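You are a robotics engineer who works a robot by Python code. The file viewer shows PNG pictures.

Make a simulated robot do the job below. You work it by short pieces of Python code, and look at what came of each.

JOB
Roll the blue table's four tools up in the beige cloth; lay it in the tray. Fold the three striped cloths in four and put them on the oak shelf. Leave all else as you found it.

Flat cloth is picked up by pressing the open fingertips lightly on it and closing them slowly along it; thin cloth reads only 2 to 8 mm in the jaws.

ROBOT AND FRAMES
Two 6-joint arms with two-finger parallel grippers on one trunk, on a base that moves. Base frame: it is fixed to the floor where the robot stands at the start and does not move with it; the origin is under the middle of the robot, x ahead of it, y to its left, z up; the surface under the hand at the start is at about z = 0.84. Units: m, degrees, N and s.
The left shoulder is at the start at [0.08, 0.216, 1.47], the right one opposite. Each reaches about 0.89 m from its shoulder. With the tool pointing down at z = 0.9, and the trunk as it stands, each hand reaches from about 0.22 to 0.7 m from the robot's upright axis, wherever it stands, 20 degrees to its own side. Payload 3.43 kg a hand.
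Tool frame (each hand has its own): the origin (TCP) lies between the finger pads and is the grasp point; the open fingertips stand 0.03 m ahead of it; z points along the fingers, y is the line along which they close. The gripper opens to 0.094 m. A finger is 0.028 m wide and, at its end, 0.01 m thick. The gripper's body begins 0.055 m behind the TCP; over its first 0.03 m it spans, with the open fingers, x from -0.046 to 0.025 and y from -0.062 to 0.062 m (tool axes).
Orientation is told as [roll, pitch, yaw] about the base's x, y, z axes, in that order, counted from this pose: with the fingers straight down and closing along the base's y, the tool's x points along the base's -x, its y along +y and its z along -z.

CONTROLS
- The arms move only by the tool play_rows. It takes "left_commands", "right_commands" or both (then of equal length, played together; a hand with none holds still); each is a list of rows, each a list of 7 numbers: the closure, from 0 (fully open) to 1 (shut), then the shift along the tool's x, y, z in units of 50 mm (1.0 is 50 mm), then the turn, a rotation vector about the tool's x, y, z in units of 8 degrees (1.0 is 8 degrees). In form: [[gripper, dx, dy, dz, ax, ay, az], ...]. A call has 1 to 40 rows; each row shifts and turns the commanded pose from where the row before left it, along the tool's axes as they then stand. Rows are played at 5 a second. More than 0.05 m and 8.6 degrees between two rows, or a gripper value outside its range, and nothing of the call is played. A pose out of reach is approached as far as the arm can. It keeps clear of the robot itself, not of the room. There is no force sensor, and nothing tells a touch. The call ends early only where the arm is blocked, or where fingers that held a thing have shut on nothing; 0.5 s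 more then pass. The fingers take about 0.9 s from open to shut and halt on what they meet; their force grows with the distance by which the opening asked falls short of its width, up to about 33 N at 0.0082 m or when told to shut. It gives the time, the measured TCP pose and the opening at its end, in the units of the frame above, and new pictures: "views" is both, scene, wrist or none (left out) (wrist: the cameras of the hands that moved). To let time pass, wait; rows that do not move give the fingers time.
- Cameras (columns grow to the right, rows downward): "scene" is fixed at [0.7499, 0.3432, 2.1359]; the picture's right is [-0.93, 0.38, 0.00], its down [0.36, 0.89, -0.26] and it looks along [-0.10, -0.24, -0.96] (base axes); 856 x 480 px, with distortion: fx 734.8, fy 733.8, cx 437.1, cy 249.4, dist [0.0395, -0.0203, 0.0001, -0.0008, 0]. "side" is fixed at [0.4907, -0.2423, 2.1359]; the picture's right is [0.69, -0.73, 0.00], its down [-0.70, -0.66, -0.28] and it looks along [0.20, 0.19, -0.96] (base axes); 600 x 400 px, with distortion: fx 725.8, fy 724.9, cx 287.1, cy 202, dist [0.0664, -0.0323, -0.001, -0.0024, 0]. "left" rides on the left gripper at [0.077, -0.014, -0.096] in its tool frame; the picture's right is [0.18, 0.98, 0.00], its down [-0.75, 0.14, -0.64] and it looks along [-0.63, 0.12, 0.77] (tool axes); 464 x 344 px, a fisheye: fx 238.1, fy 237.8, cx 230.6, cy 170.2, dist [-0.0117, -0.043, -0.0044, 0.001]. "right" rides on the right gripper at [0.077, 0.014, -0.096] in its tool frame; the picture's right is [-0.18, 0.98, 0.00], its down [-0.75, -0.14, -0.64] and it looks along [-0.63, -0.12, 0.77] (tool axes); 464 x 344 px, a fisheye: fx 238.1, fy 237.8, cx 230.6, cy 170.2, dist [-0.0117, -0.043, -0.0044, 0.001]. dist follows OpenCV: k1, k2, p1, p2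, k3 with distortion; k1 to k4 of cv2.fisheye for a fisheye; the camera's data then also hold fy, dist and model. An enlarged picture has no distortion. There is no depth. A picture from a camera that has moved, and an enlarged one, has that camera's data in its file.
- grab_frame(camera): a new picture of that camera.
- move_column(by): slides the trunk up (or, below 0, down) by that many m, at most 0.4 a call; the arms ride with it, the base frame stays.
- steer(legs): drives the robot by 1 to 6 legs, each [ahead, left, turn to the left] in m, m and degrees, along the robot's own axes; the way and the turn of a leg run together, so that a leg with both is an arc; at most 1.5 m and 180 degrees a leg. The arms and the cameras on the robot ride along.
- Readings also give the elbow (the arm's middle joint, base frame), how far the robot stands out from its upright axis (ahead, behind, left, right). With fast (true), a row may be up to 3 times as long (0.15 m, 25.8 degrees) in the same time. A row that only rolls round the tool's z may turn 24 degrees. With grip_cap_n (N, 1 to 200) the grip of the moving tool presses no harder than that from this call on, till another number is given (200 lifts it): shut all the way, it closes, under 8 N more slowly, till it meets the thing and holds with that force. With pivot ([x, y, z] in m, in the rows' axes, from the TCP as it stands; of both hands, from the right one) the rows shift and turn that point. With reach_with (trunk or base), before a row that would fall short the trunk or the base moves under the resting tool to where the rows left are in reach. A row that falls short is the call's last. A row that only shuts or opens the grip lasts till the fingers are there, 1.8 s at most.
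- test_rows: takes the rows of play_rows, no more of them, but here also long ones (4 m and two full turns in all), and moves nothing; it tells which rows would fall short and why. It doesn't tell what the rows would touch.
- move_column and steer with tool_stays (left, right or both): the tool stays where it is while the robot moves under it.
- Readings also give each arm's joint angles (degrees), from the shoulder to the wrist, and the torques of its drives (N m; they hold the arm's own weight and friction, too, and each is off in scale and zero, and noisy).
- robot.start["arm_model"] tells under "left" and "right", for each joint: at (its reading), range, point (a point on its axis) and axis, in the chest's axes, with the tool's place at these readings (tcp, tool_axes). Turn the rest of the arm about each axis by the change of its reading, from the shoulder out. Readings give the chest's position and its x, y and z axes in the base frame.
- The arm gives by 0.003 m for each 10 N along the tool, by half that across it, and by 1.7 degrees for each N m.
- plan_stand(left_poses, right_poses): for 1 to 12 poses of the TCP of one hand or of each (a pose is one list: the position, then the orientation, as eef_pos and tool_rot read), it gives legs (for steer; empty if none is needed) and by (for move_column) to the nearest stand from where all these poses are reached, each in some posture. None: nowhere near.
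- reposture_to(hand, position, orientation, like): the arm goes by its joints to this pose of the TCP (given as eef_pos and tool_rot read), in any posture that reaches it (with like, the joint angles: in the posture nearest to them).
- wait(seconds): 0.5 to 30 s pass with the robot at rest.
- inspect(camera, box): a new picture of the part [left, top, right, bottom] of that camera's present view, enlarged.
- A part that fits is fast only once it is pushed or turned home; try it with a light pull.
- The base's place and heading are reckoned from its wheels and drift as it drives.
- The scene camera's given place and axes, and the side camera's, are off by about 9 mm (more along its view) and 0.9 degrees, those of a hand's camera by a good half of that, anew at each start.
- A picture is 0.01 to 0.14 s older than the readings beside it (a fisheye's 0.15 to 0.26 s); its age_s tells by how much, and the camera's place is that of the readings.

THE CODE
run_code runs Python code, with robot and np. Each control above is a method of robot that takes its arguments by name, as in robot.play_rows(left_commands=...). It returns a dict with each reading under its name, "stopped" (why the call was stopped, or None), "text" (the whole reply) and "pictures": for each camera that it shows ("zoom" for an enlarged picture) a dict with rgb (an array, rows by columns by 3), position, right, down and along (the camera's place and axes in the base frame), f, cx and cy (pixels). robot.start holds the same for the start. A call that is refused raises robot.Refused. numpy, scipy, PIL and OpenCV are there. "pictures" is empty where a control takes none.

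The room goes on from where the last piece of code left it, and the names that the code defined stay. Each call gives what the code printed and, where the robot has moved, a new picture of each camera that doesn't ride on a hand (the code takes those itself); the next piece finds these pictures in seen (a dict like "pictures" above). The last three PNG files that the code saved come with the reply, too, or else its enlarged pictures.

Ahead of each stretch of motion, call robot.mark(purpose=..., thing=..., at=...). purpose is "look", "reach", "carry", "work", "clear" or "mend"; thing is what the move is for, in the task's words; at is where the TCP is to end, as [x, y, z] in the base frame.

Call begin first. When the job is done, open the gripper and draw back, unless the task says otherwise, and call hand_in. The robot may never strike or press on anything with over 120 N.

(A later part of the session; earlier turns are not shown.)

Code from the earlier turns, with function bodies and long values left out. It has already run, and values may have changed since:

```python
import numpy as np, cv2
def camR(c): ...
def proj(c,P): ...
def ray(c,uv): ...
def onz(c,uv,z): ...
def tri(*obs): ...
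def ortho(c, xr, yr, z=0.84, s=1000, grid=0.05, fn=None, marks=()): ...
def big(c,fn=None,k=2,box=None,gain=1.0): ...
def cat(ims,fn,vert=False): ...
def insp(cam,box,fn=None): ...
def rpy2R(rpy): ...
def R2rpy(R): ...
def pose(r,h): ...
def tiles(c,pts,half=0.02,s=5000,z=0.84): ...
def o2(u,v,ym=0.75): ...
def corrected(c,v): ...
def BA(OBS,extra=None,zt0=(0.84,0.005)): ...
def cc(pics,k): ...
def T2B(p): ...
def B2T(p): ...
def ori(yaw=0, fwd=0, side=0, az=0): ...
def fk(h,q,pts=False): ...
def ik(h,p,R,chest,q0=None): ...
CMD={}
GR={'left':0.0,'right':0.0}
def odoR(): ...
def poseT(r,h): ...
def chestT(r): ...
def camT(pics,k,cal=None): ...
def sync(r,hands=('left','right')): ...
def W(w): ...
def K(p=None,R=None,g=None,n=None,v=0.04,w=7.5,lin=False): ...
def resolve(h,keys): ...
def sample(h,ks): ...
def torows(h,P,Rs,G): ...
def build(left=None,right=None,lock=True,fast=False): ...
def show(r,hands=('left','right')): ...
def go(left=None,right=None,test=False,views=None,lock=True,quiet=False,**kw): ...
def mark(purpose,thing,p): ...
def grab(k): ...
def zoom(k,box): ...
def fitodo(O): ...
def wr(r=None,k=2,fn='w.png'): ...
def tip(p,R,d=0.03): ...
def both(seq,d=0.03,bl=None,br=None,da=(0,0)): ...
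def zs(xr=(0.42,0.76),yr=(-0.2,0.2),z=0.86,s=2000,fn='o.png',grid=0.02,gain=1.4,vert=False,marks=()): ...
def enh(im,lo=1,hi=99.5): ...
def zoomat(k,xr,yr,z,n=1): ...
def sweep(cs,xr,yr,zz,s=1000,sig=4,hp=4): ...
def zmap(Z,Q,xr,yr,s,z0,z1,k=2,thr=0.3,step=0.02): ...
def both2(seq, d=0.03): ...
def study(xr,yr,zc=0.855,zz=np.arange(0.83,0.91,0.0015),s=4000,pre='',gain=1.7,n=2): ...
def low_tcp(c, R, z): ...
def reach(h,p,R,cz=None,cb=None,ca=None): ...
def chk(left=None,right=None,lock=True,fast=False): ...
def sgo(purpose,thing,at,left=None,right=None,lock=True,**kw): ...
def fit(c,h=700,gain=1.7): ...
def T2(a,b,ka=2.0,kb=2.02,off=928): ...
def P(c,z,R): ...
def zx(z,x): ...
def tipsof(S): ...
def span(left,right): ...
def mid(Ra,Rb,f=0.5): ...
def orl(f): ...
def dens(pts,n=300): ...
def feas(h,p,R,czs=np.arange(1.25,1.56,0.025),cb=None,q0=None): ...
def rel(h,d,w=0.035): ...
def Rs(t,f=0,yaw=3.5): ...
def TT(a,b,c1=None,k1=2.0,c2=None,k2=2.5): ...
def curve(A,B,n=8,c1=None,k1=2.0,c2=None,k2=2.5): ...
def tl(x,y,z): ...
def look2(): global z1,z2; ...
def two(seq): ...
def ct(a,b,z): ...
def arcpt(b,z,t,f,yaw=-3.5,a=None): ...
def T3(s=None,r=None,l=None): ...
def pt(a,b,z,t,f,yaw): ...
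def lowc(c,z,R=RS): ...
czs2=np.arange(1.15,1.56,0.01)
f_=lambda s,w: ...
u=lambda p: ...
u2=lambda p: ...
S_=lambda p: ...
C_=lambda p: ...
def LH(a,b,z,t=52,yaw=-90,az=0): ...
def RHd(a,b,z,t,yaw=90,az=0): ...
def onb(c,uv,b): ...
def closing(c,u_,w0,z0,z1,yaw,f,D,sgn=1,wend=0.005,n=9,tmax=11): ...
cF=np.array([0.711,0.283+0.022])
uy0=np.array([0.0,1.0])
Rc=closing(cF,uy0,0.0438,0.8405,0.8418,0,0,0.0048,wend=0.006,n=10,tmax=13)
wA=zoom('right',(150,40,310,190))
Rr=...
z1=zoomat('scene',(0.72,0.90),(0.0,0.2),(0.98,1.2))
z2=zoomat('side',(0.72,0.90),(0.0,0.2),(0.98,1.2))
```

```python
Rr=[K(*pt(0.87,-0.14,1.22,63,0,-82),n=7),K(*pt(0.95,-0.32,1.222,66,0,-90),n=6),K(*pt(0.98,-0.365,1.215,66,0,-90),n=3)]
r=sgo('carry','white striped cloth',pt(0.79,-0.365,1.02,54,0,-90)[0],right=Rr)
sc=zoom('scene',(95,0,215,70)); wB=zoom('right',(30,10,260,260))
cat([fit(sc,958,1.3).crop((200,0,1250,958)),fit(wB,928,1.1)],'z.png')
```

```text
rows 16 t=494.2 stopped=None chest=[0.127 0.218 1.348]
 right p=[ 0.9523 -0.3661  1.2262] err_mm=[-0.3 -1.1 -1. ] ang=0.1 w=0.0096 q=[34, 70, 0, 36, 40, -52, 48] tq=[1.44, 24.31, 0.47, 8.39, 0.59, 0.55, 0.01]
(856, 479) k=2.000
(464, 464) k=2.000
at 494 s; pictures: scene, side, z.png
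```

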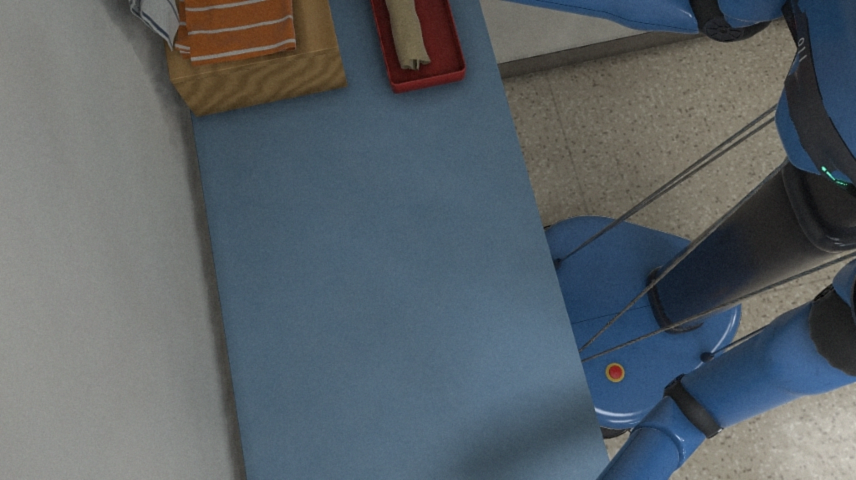

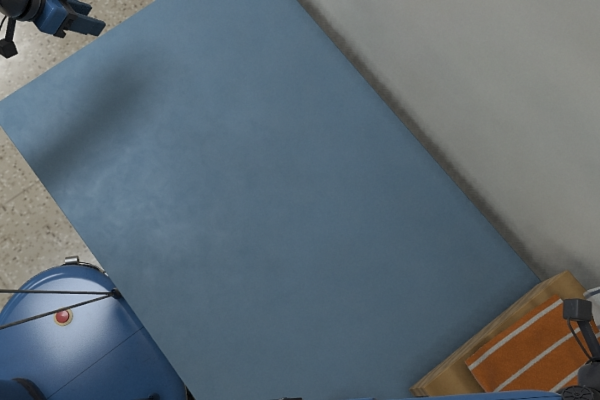

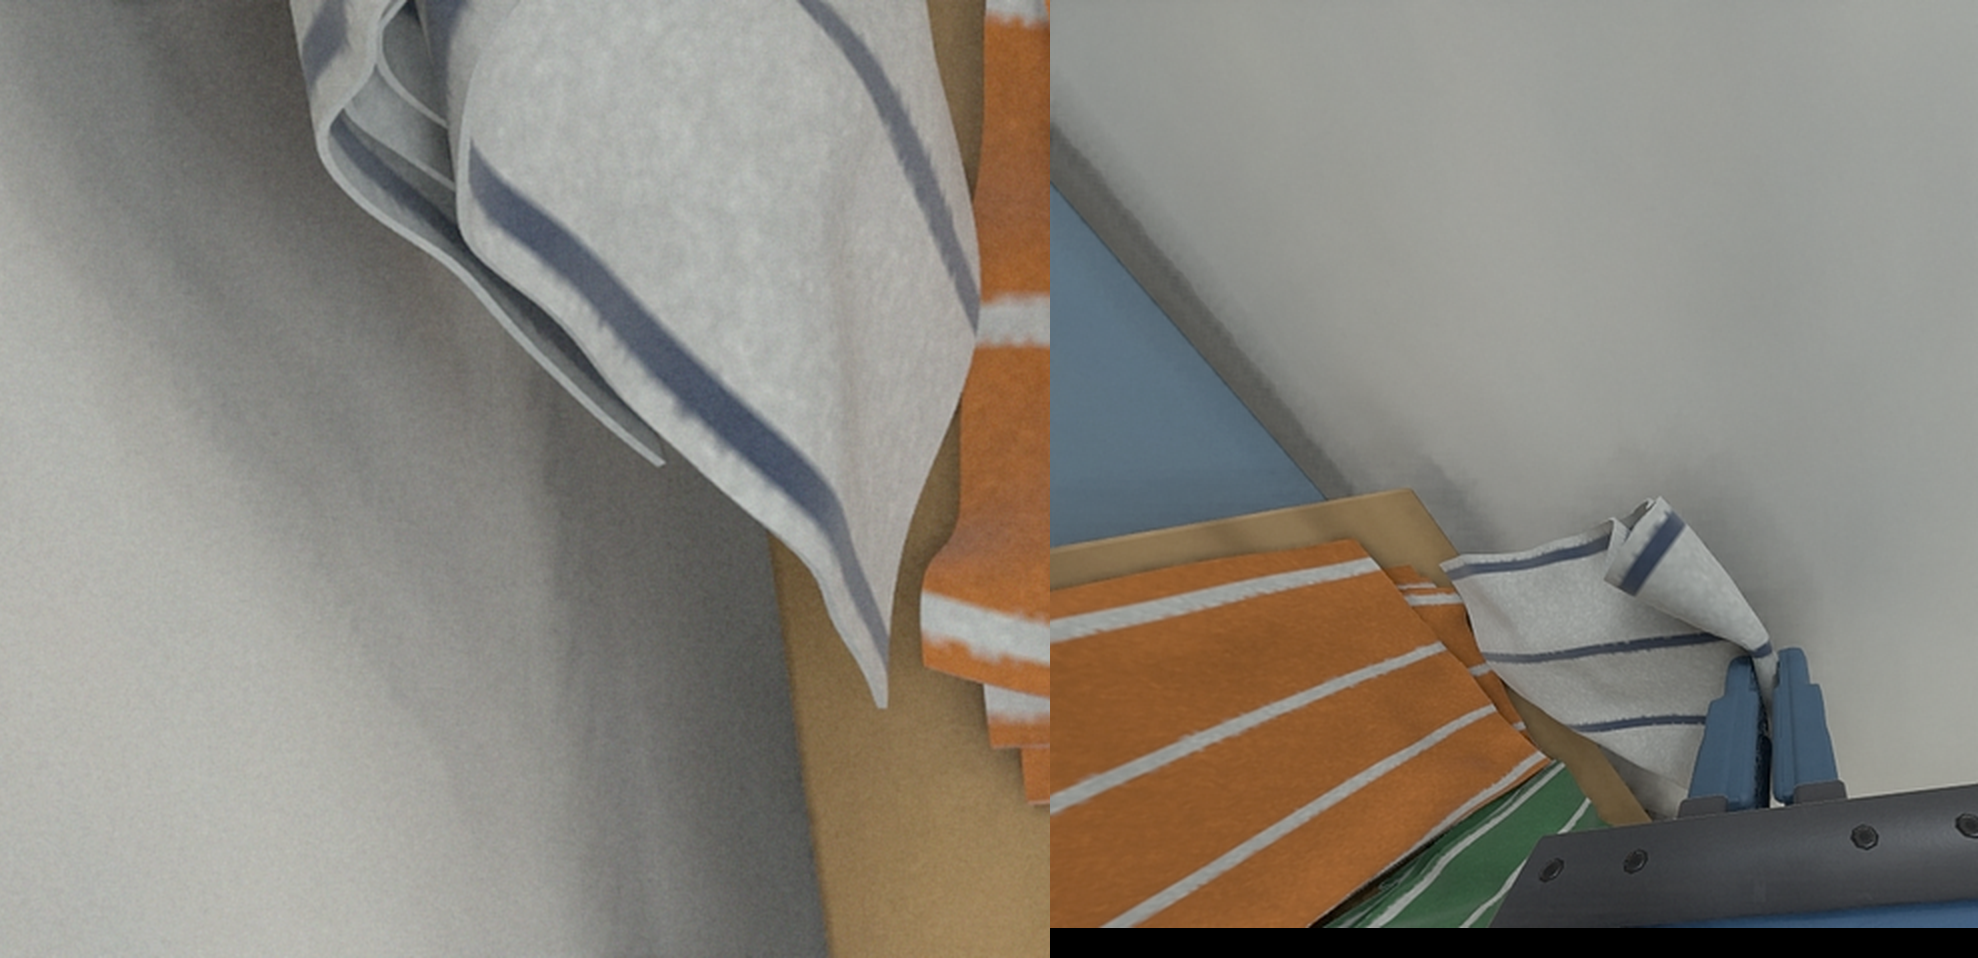

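```python
print('corner',TT((882+200,706),(1440-1050,566),sc,2,wB,2))
print('s1',TT((888+200,650),(1446-1050,574),sc,2,wB,2))
print('s2',TT((978+200,315),(1484-1050,657),sc,2,wB,2))
for z in (1.03,1.04,1.05): print('s3',np.round(onz(wB,u((1566-1050,726)),z),3))
print('orange near far corner',onz(wB,u((1352-1050,540)),0.99),'F',onz(wB,u((1552-1050,757)),0.995),'green',onz(wB,u((1562-1050,762)),0.99))
```

```text
corner (array([ 0.987 , -0.3087,  1.0042]), 0.0015)
s1 (array([ 0.984 , -0.3127,  1.0103]), 0.001)
s2 (array([ 0.9689, -0.361 ,  1.0083]), 0.0014)
s3 [ 0.975 -0.422  1.03 ]
s3 [ 0.971 -0.417  1.04 ]
s3 [ 0.967 -0.412  1.05 ]
orange near far corner [ 0.9625 -0.287   0.99  ] F [ 0.9648 -0.4549  0.995 ] green [ 0.9699 -0.4678  0.99  ]
at 494 s; pictures: none, as the robot has not moved
```

```python
bb=-0.368
Rr=[K(*pt(0.964,bb,1.198,65,0,-90),n=2),K(*pt(0.946,bb,1.183,63,0,-90),n=2),K(*pt(0.938,bb,1.155,58,0,-90),n=3)]
r=sgo('carry','white striped cloth',pt(0.805,bb,1.022,45,0,-90)[0],right=Rr)
sc=zoom('scene',(120,0,280,90)); wB=zoom('right',(60,10,290,260))
cat([fit(sc,958,1.3).crop((0,0,1050,958)),fit(wB,928,1.1)],'z.png')
```

```text
rows 7 t=497.4 stopped=None chest=[0.127 0.218 1.348]
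 right p=[ 0.9113 -0.3693  1.1703] err_mm=[-1.2 -1.3 -0.6] ang=0.2 w=0.0096 q=[35, 62, 0, 48, 34, -62, 52] tq=[1.61, 23.37, 0.28, 7.71, 0.67, 0.58, -0.08]
(856, 479) k=2.000
(464, 464) k=2.000
at 498 s; pictures: scene, side, z.png
```

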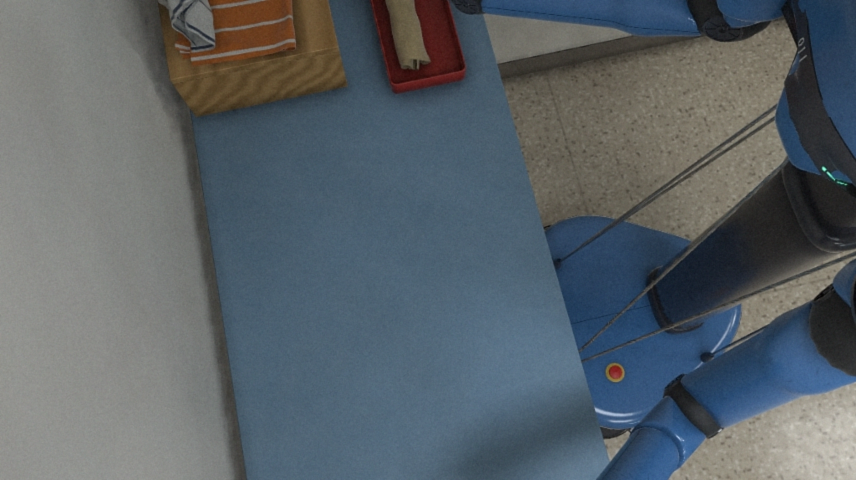

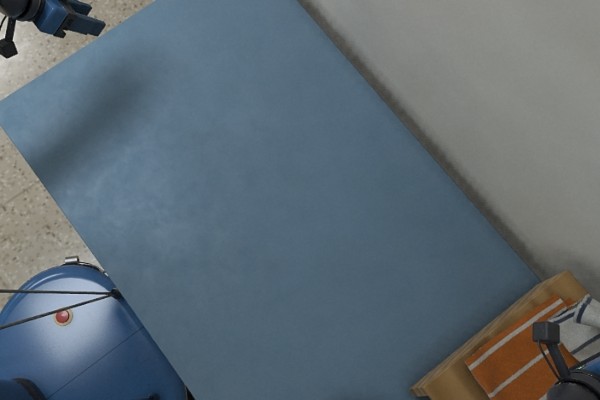

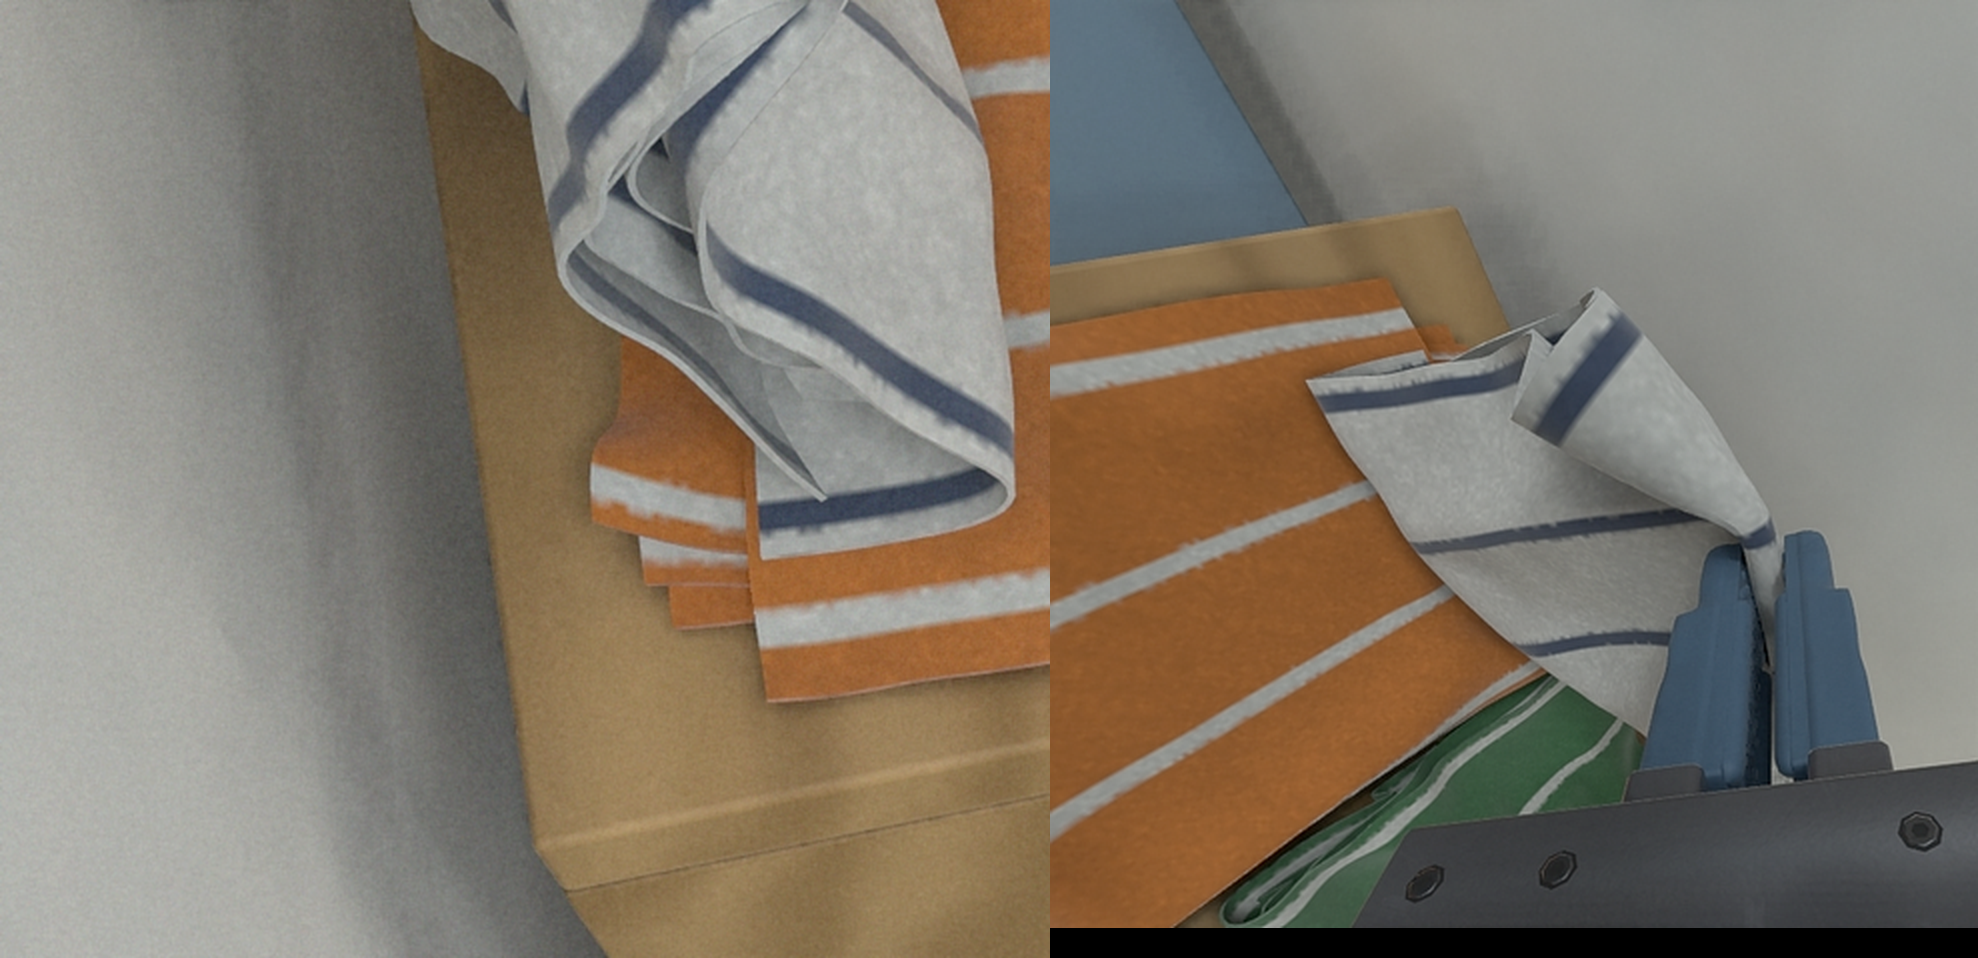

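```python
Rr=[K(*pt(0.914,bb,1.138,56,0,-90),n=2),K(*pt(0.878,bb,1.102,52,0,-90),n=3),K(*pt(0.836,bb,1.058,48,0,-90),n=4)]
r=sgo('carry','white striped cloth',pt(0.805,bb,1.022,45,0,-90)[0],right=Rr)
sc=zoom('scene',(150,0,310,90)); wB=zoom('right',(100,10,330,260))
cat([fit(sc,600,1.3),fit(wB,800,1.1)],'z.png')
zs((0.72,1.02),(-0.47,-0.25),z=1.0,s=3000,grid=0.02,fn='o.png',gain=1.2)
```

```text
rows 9 t=499.8 stopped=None chest=[0.127 0.218 1.348]
 right p=[ 0.8127 -0.3683  1.0774] err_mm=[-1.  -0.3 -0.7] ang=0.2 w=0.0096 q=[39, 45, 0, 70, 29, -76, 54] tq=[1.52, 21.27, 0.31, 7.25, 0.59, 0.47, -0.01]
(856, 479) k=1.253
(464, 464) k=1.724
at 500 s; pictures: scene, side, z.png, o.png
```

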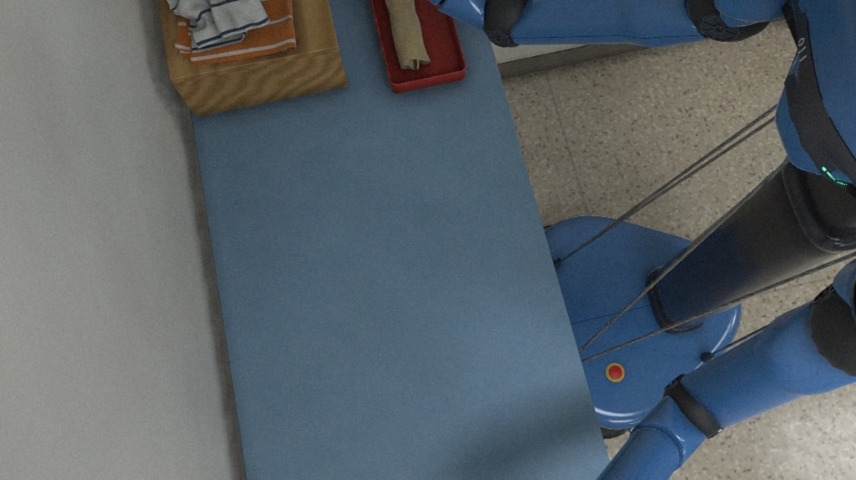

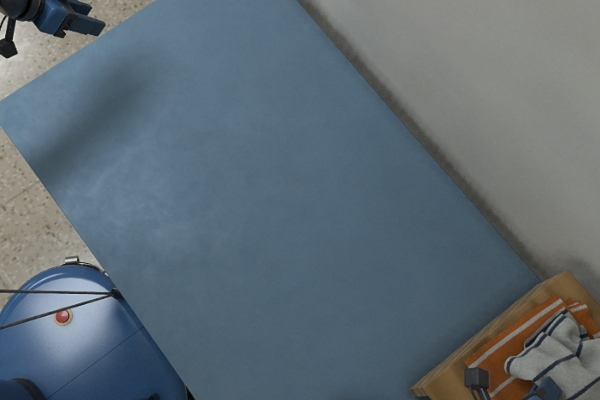

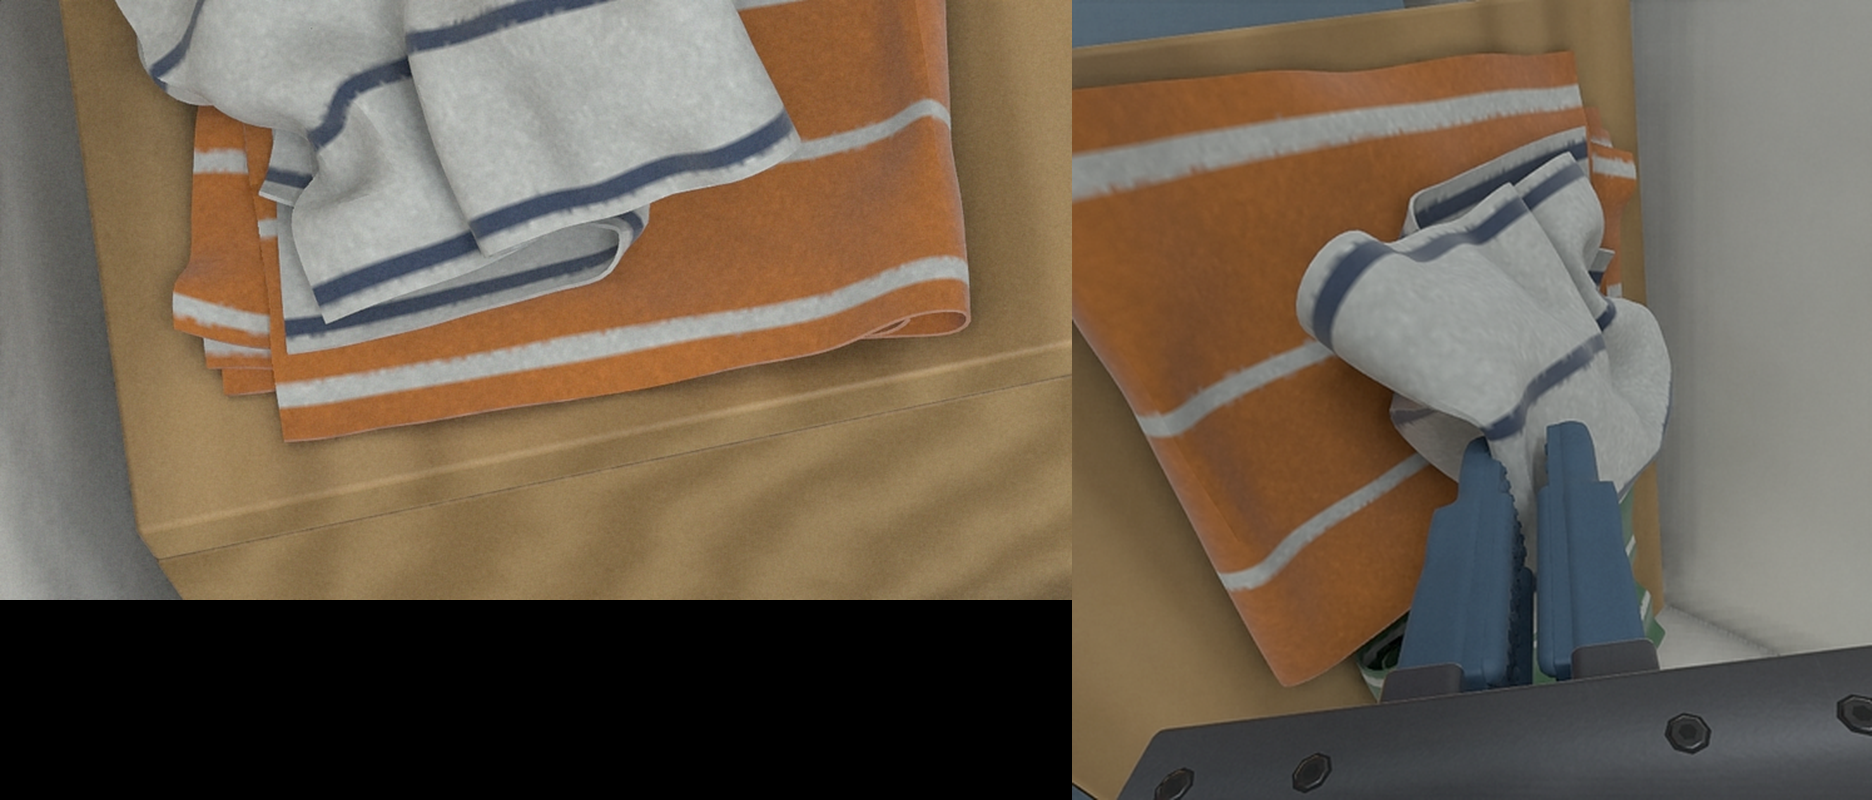

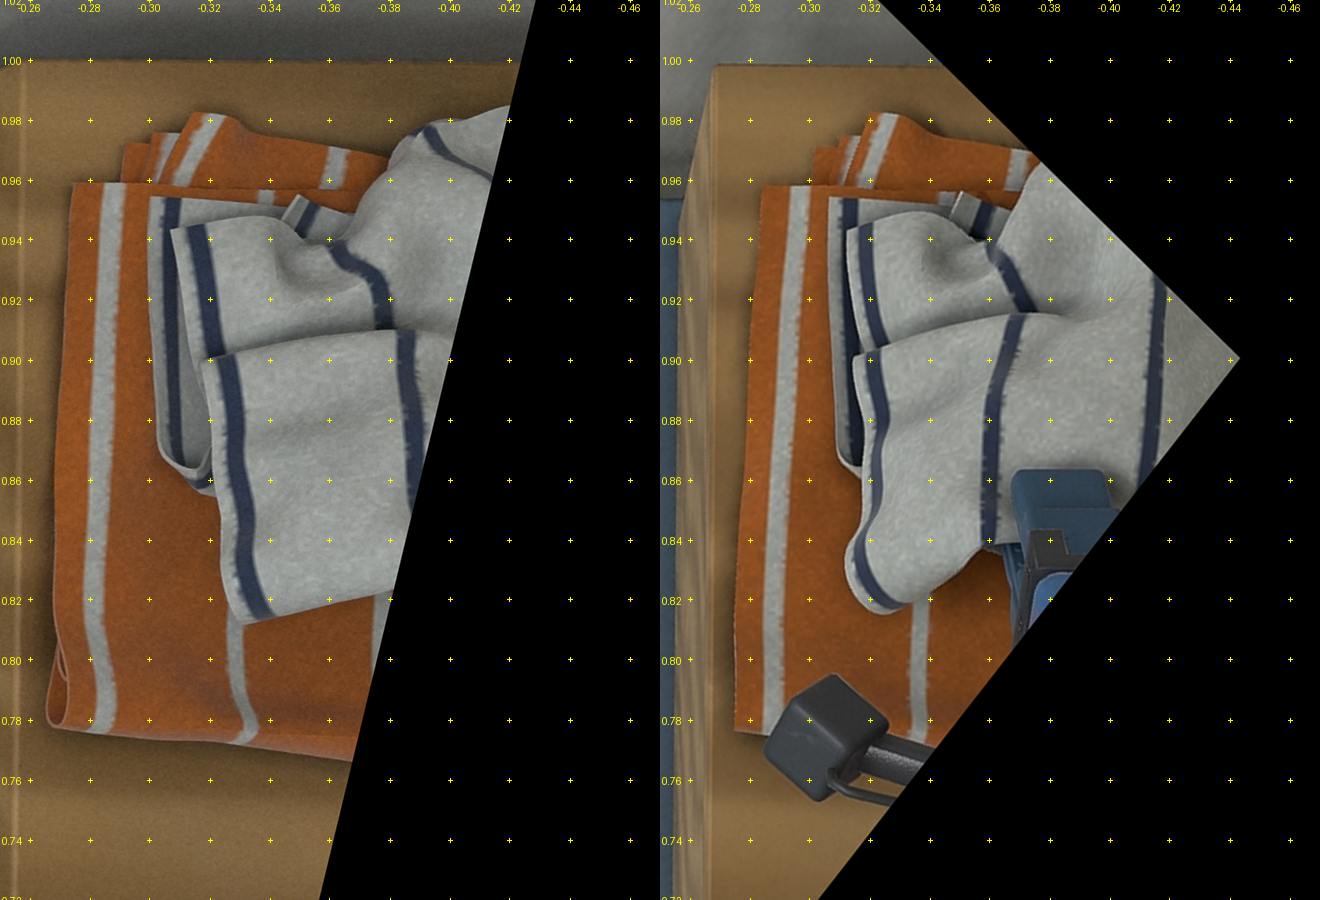

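```python
import inspect as _i
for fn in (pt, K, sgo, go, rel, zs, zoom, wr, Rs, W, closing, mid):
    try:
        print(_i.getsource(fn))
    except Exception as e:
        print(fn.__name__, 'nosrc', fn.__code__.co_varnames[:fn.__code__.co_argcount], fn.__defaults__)
show()
zs((0.72,1.02),(-0.47,-0.25),z=1.0,s=3000,grid=0.02,fn='o.png',gain=1.2)
```

```text
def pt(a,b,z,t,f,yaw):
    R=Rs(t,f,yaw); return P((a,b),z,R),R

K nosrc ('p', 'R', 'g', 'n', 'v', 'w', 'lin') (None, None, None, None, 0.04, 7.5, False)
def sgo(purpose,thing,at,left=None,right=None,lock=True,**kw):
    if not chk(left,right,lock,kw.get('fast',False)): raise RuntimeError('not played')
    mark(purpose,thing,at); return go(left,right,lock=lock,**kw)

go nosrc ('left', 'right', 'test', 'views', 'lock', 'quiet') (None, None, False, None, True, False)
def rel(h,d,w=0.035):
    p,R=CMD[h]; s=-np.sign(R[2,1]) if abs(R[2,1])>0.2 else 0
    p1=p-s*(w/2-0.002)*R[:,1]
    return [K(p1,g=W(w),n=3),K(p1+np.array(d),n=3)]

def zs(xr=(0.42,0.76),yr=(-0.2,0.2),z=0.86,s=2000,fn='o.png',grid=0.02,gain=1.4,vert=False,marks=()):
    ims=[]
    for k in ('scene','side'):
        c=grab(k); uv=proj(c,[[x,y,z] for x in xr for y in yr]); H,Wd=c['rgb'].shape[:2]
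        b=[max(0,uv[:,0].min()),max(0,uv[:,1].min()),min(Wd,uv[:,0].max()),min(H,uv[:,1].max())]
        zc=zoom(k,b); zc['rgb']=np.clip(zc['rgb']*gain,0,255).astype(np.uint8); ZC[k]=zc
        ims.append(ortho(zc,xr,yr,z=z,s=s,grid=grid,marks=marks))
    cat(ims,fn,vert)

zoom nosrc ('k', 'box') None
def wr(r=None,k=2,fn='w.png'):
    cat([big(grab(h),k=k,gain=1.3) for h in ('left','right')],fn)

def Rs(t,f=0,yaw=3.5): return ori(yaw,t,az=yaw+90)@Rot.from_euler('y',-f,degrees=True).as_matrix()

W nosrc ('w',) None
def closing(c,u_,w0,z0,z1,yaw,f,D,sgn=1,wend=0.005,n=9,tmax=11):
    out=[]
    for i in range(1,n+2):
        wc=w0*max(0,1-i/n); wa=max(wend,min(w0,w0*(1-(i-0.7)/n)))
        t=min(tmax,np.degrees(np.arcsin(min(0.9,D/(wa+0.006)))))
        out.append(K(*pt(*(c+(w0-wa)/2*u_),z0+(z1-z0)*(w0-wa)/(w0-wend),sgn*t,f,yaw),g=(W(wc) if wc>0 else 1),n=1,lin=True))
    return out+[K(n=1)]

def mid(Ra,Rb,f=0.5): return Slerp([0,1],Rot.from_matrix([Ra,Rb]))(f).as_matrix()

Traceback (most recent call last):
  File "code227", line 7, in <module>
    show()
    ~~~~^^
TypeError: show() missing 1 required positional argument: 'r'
at 500 s; pictures: none, as the robot has not moved
```

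```python
zs((0.72,1.02),(-0.47,-0.25),z=1.0,s=3000,grid=0.02,fn='o.png',gain=1.2)
wr()
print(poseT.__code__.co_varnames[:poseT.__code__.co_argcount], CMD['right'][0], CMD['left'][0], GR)
c=zoom('scene',(130,0,330,120)); 
from PIL import Image
Image.fromarray(c['rgb']).save('z.png')
```

```text
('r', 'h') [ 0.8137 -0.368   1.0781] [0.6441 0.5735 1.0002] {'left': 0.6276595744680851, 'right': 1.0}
at 500 s; pictures: o.png, w.png, z.png
```

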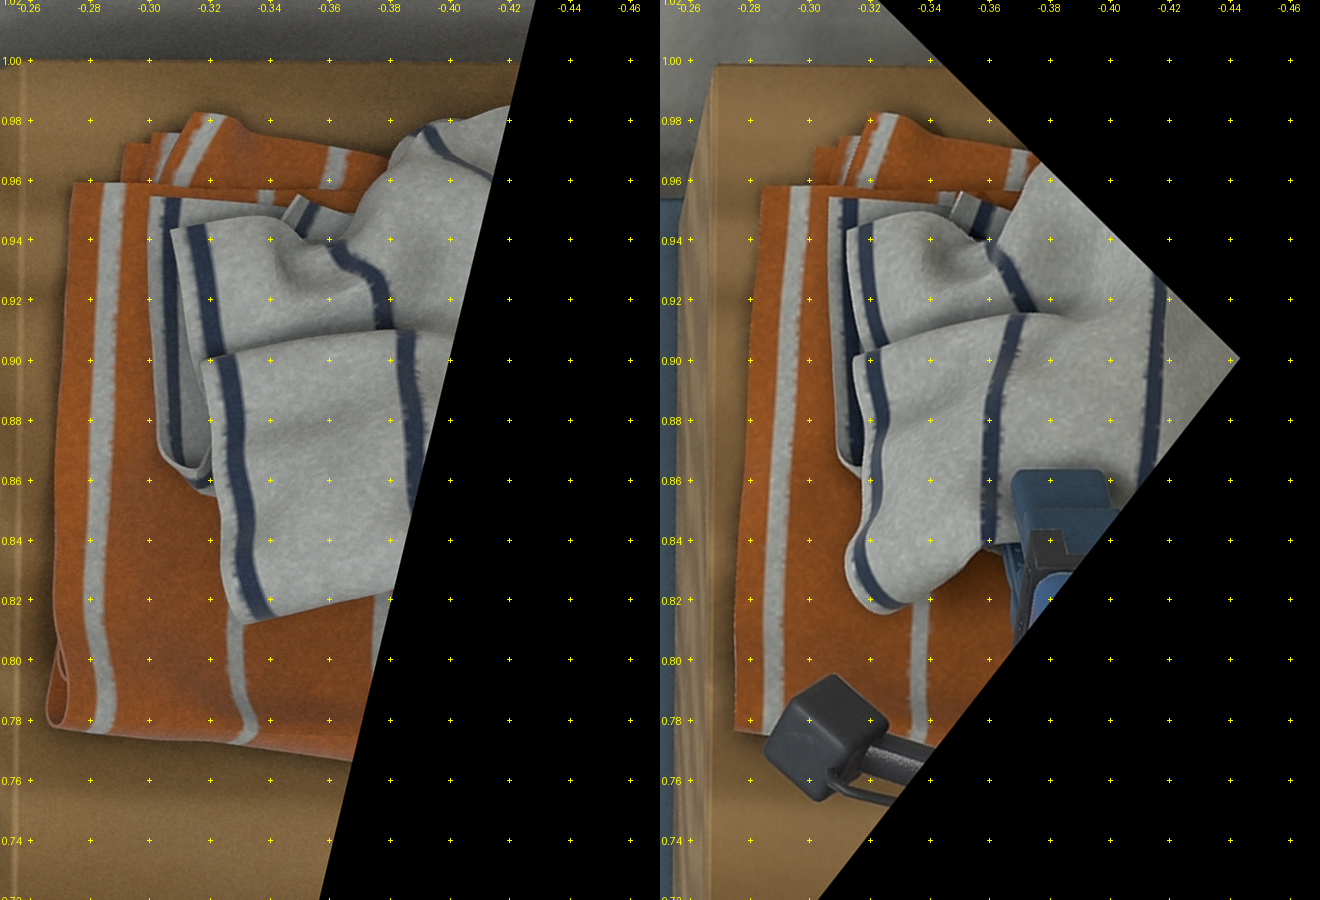

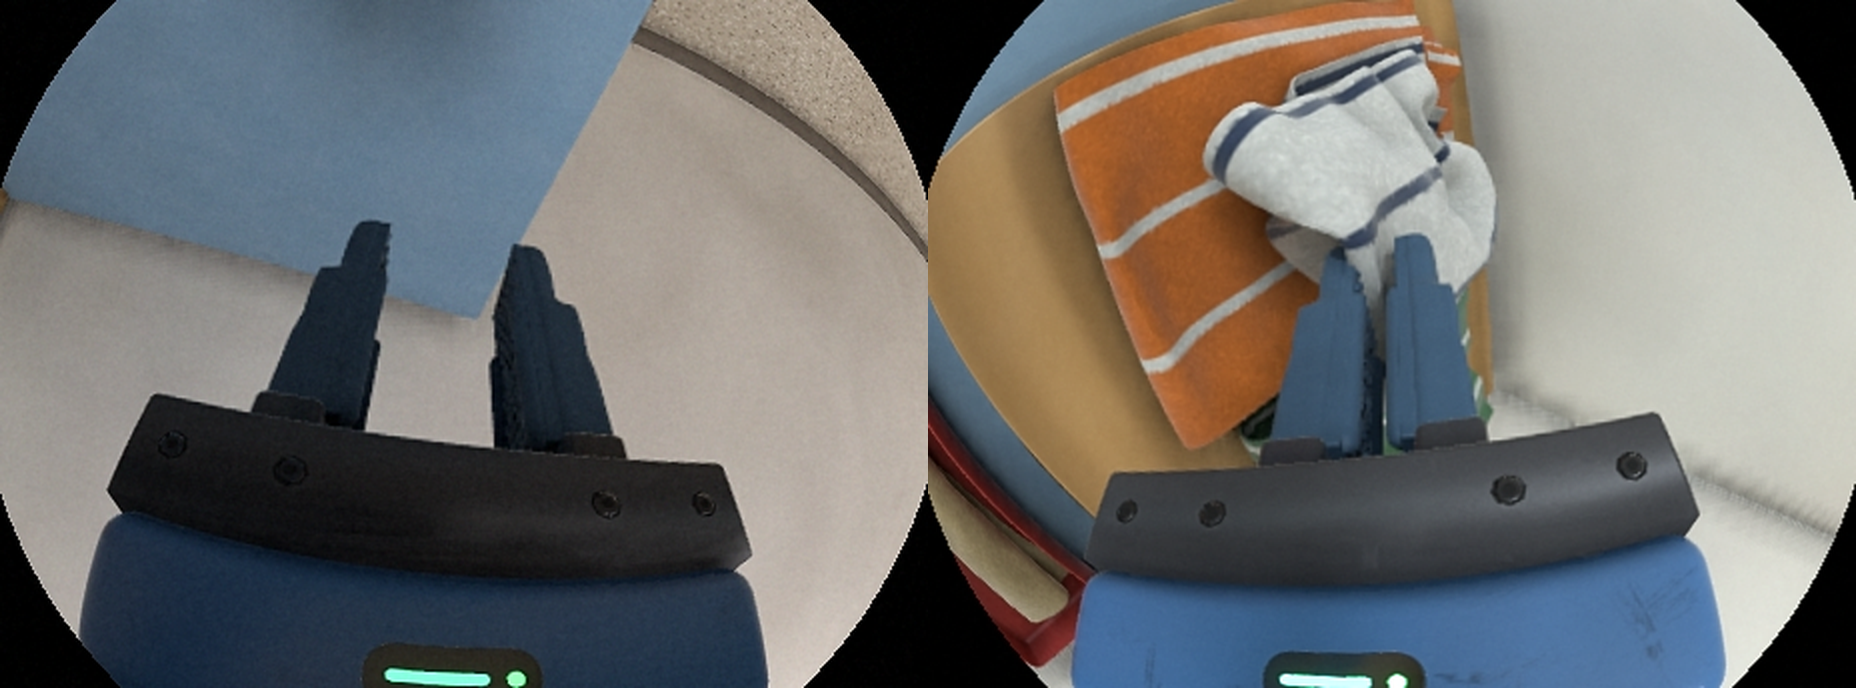

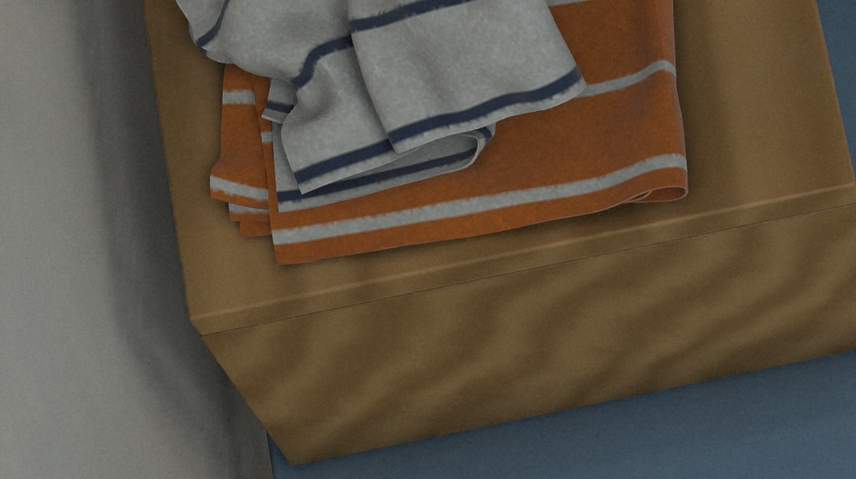

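```python
Rr=[K(*pt(0.81,-0.368,1.052,48,0,-90),n=2,lin=True),K(*pt(0.785,-0.368,1.042,48,0,-90),n=2,lin=True)]
r=sgo('carry','white striped cloth',(0.763,-0.368,1.062),right=Rr)
zs((0.72,1.02),(-0.47,-0.25),z=1.0,s=3000,grid=0.02,fn='o.png',gain=1.2)
Image.fromarray(big(grab('right'),k=3,gain=1.2) if isinstance(big(grab('right'),k=1),np.ndarray) else np.array(big(grab('right'),k=3,gain=1.2))).save('w.png')
c=zoom('scene',(130,0,330,120)); Image.fromarray(c['rgb']).save('z.png')
```

```text
rows 4 t=501.0 stopped=None chest=[0.127 0.218 1.348]
 right p=[ 0.7615 -0.3681  1.0618] err_mm=[-1.3 -0.1 -0.3] ang=0.1 w=0.0096 q=[43, 38, 0, 81, 31, -80, 53] tq=[1.4, 19.52, 0.3, 7.15, 0.53, 0.4, -0.05]
at 501 s; pictures: scene, side, o.png, w.png, z.png
```

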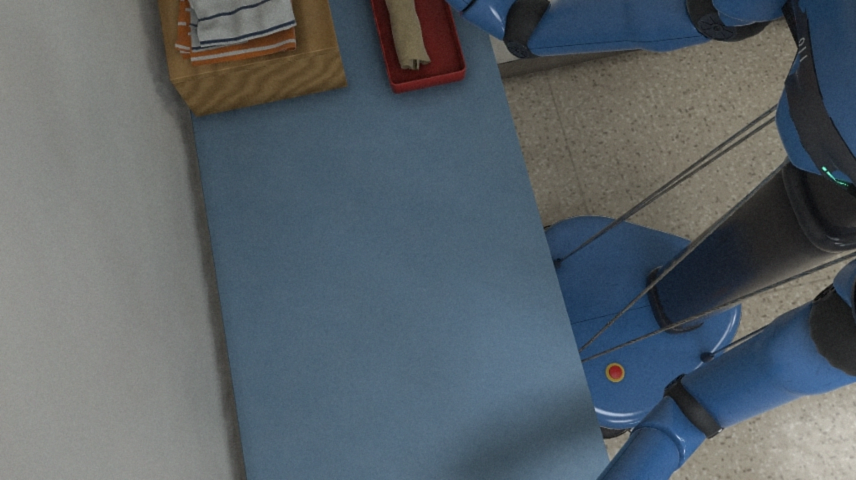

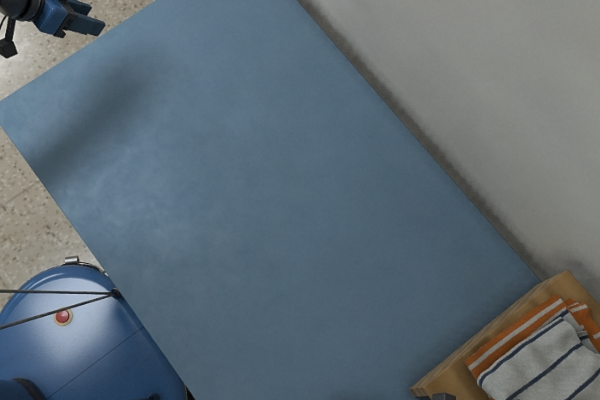

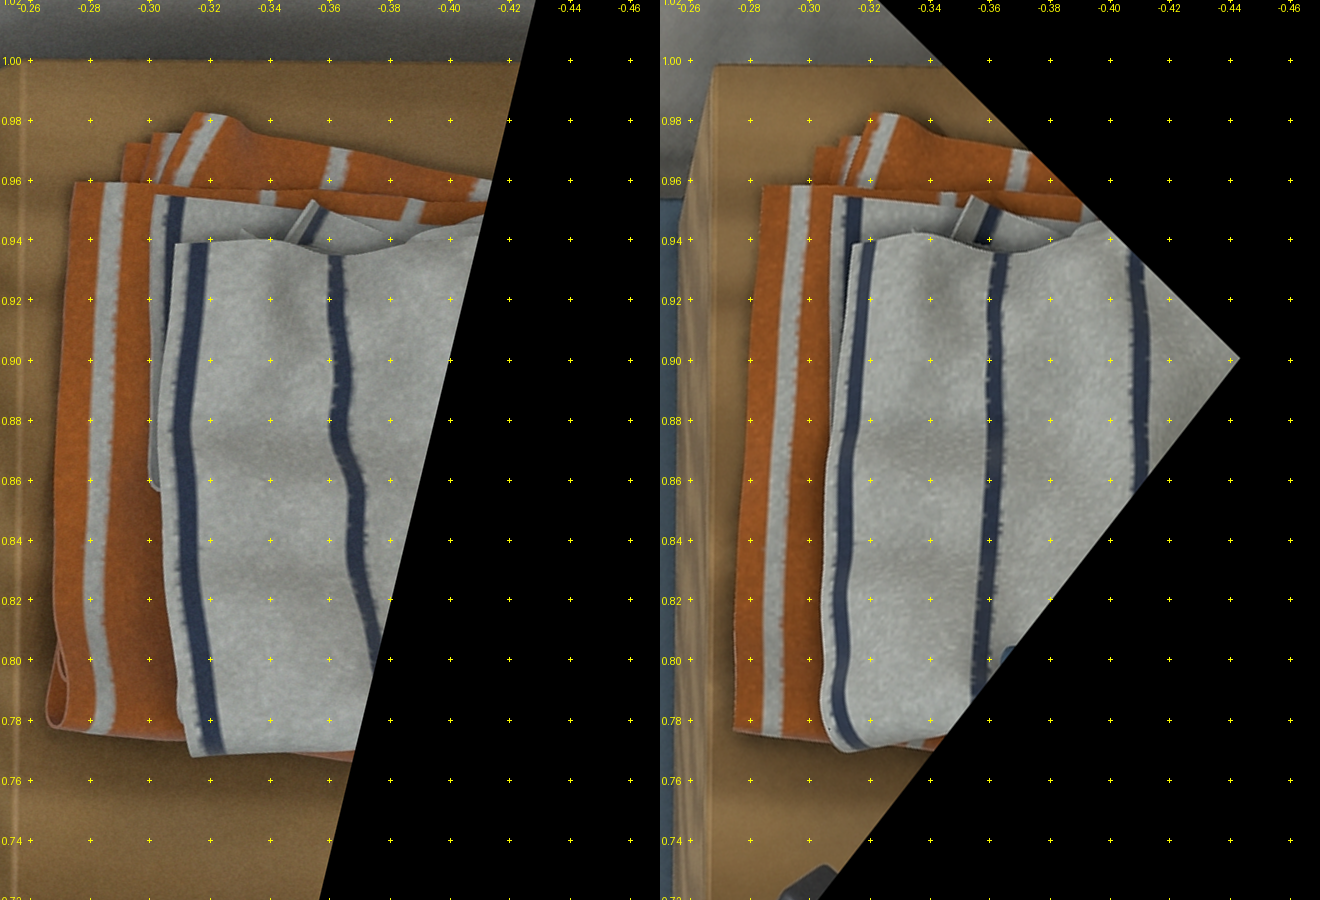

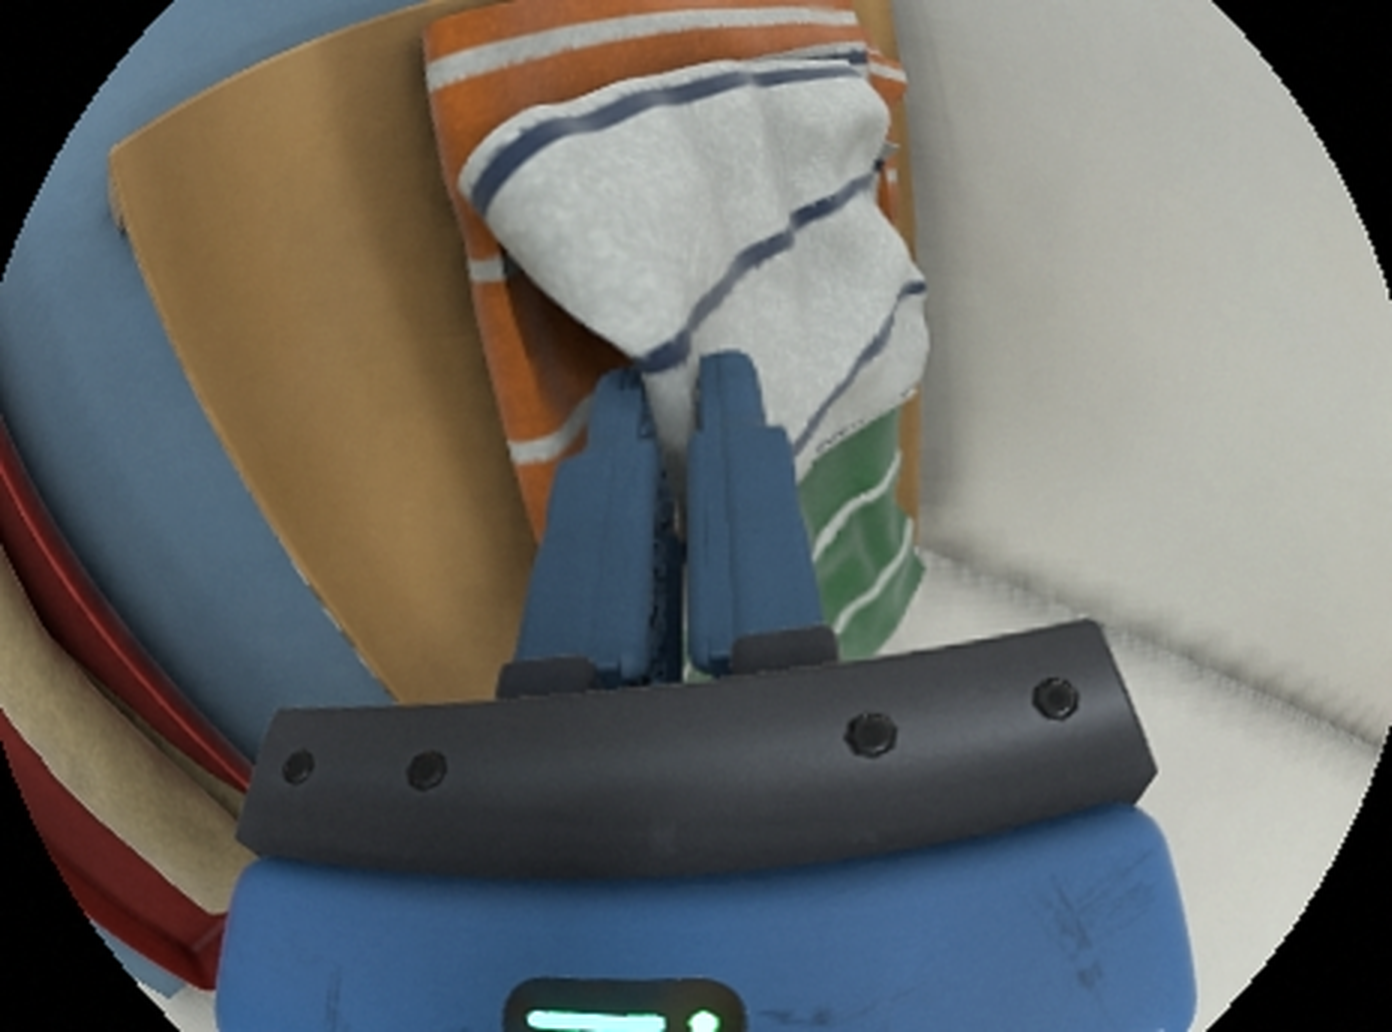

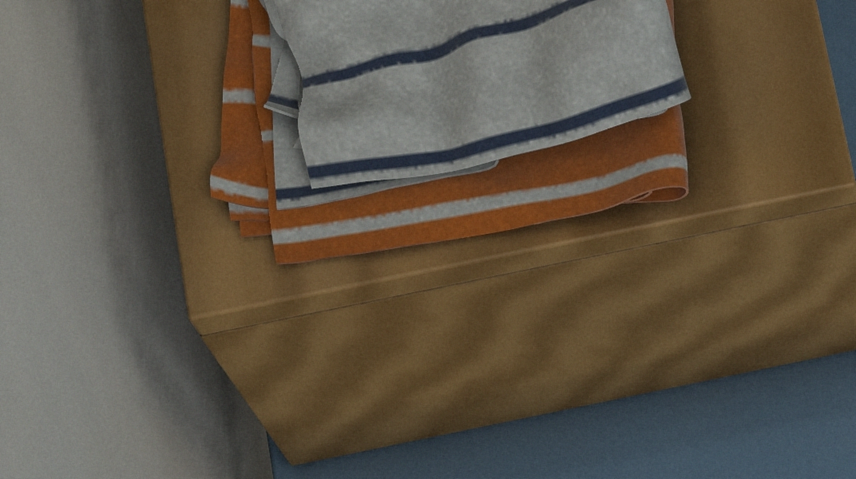

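```python
c1=zoom('scene',(170,0,240,60)); c2=zoom('side',(530,290,600,360))
c3=zoom('right',(230,0,330,150))
def g_(c,gain=1.5,k=1): 
    im=Image.fromarray(np.clip(c['rgb']*gain,0,255).astype(np.uint8)); return im.resize((int(im.width*k),int(im.height*k)),Image.LANCZOS)
g_(c1,1.6,1.6).save('a.png'); g_(c2,1.5,2).save('b.png'); g_(c3,1.1,2.5).save('c.png')
```

```text
at 501 s; pictures: a.png, b.png, c.png
```

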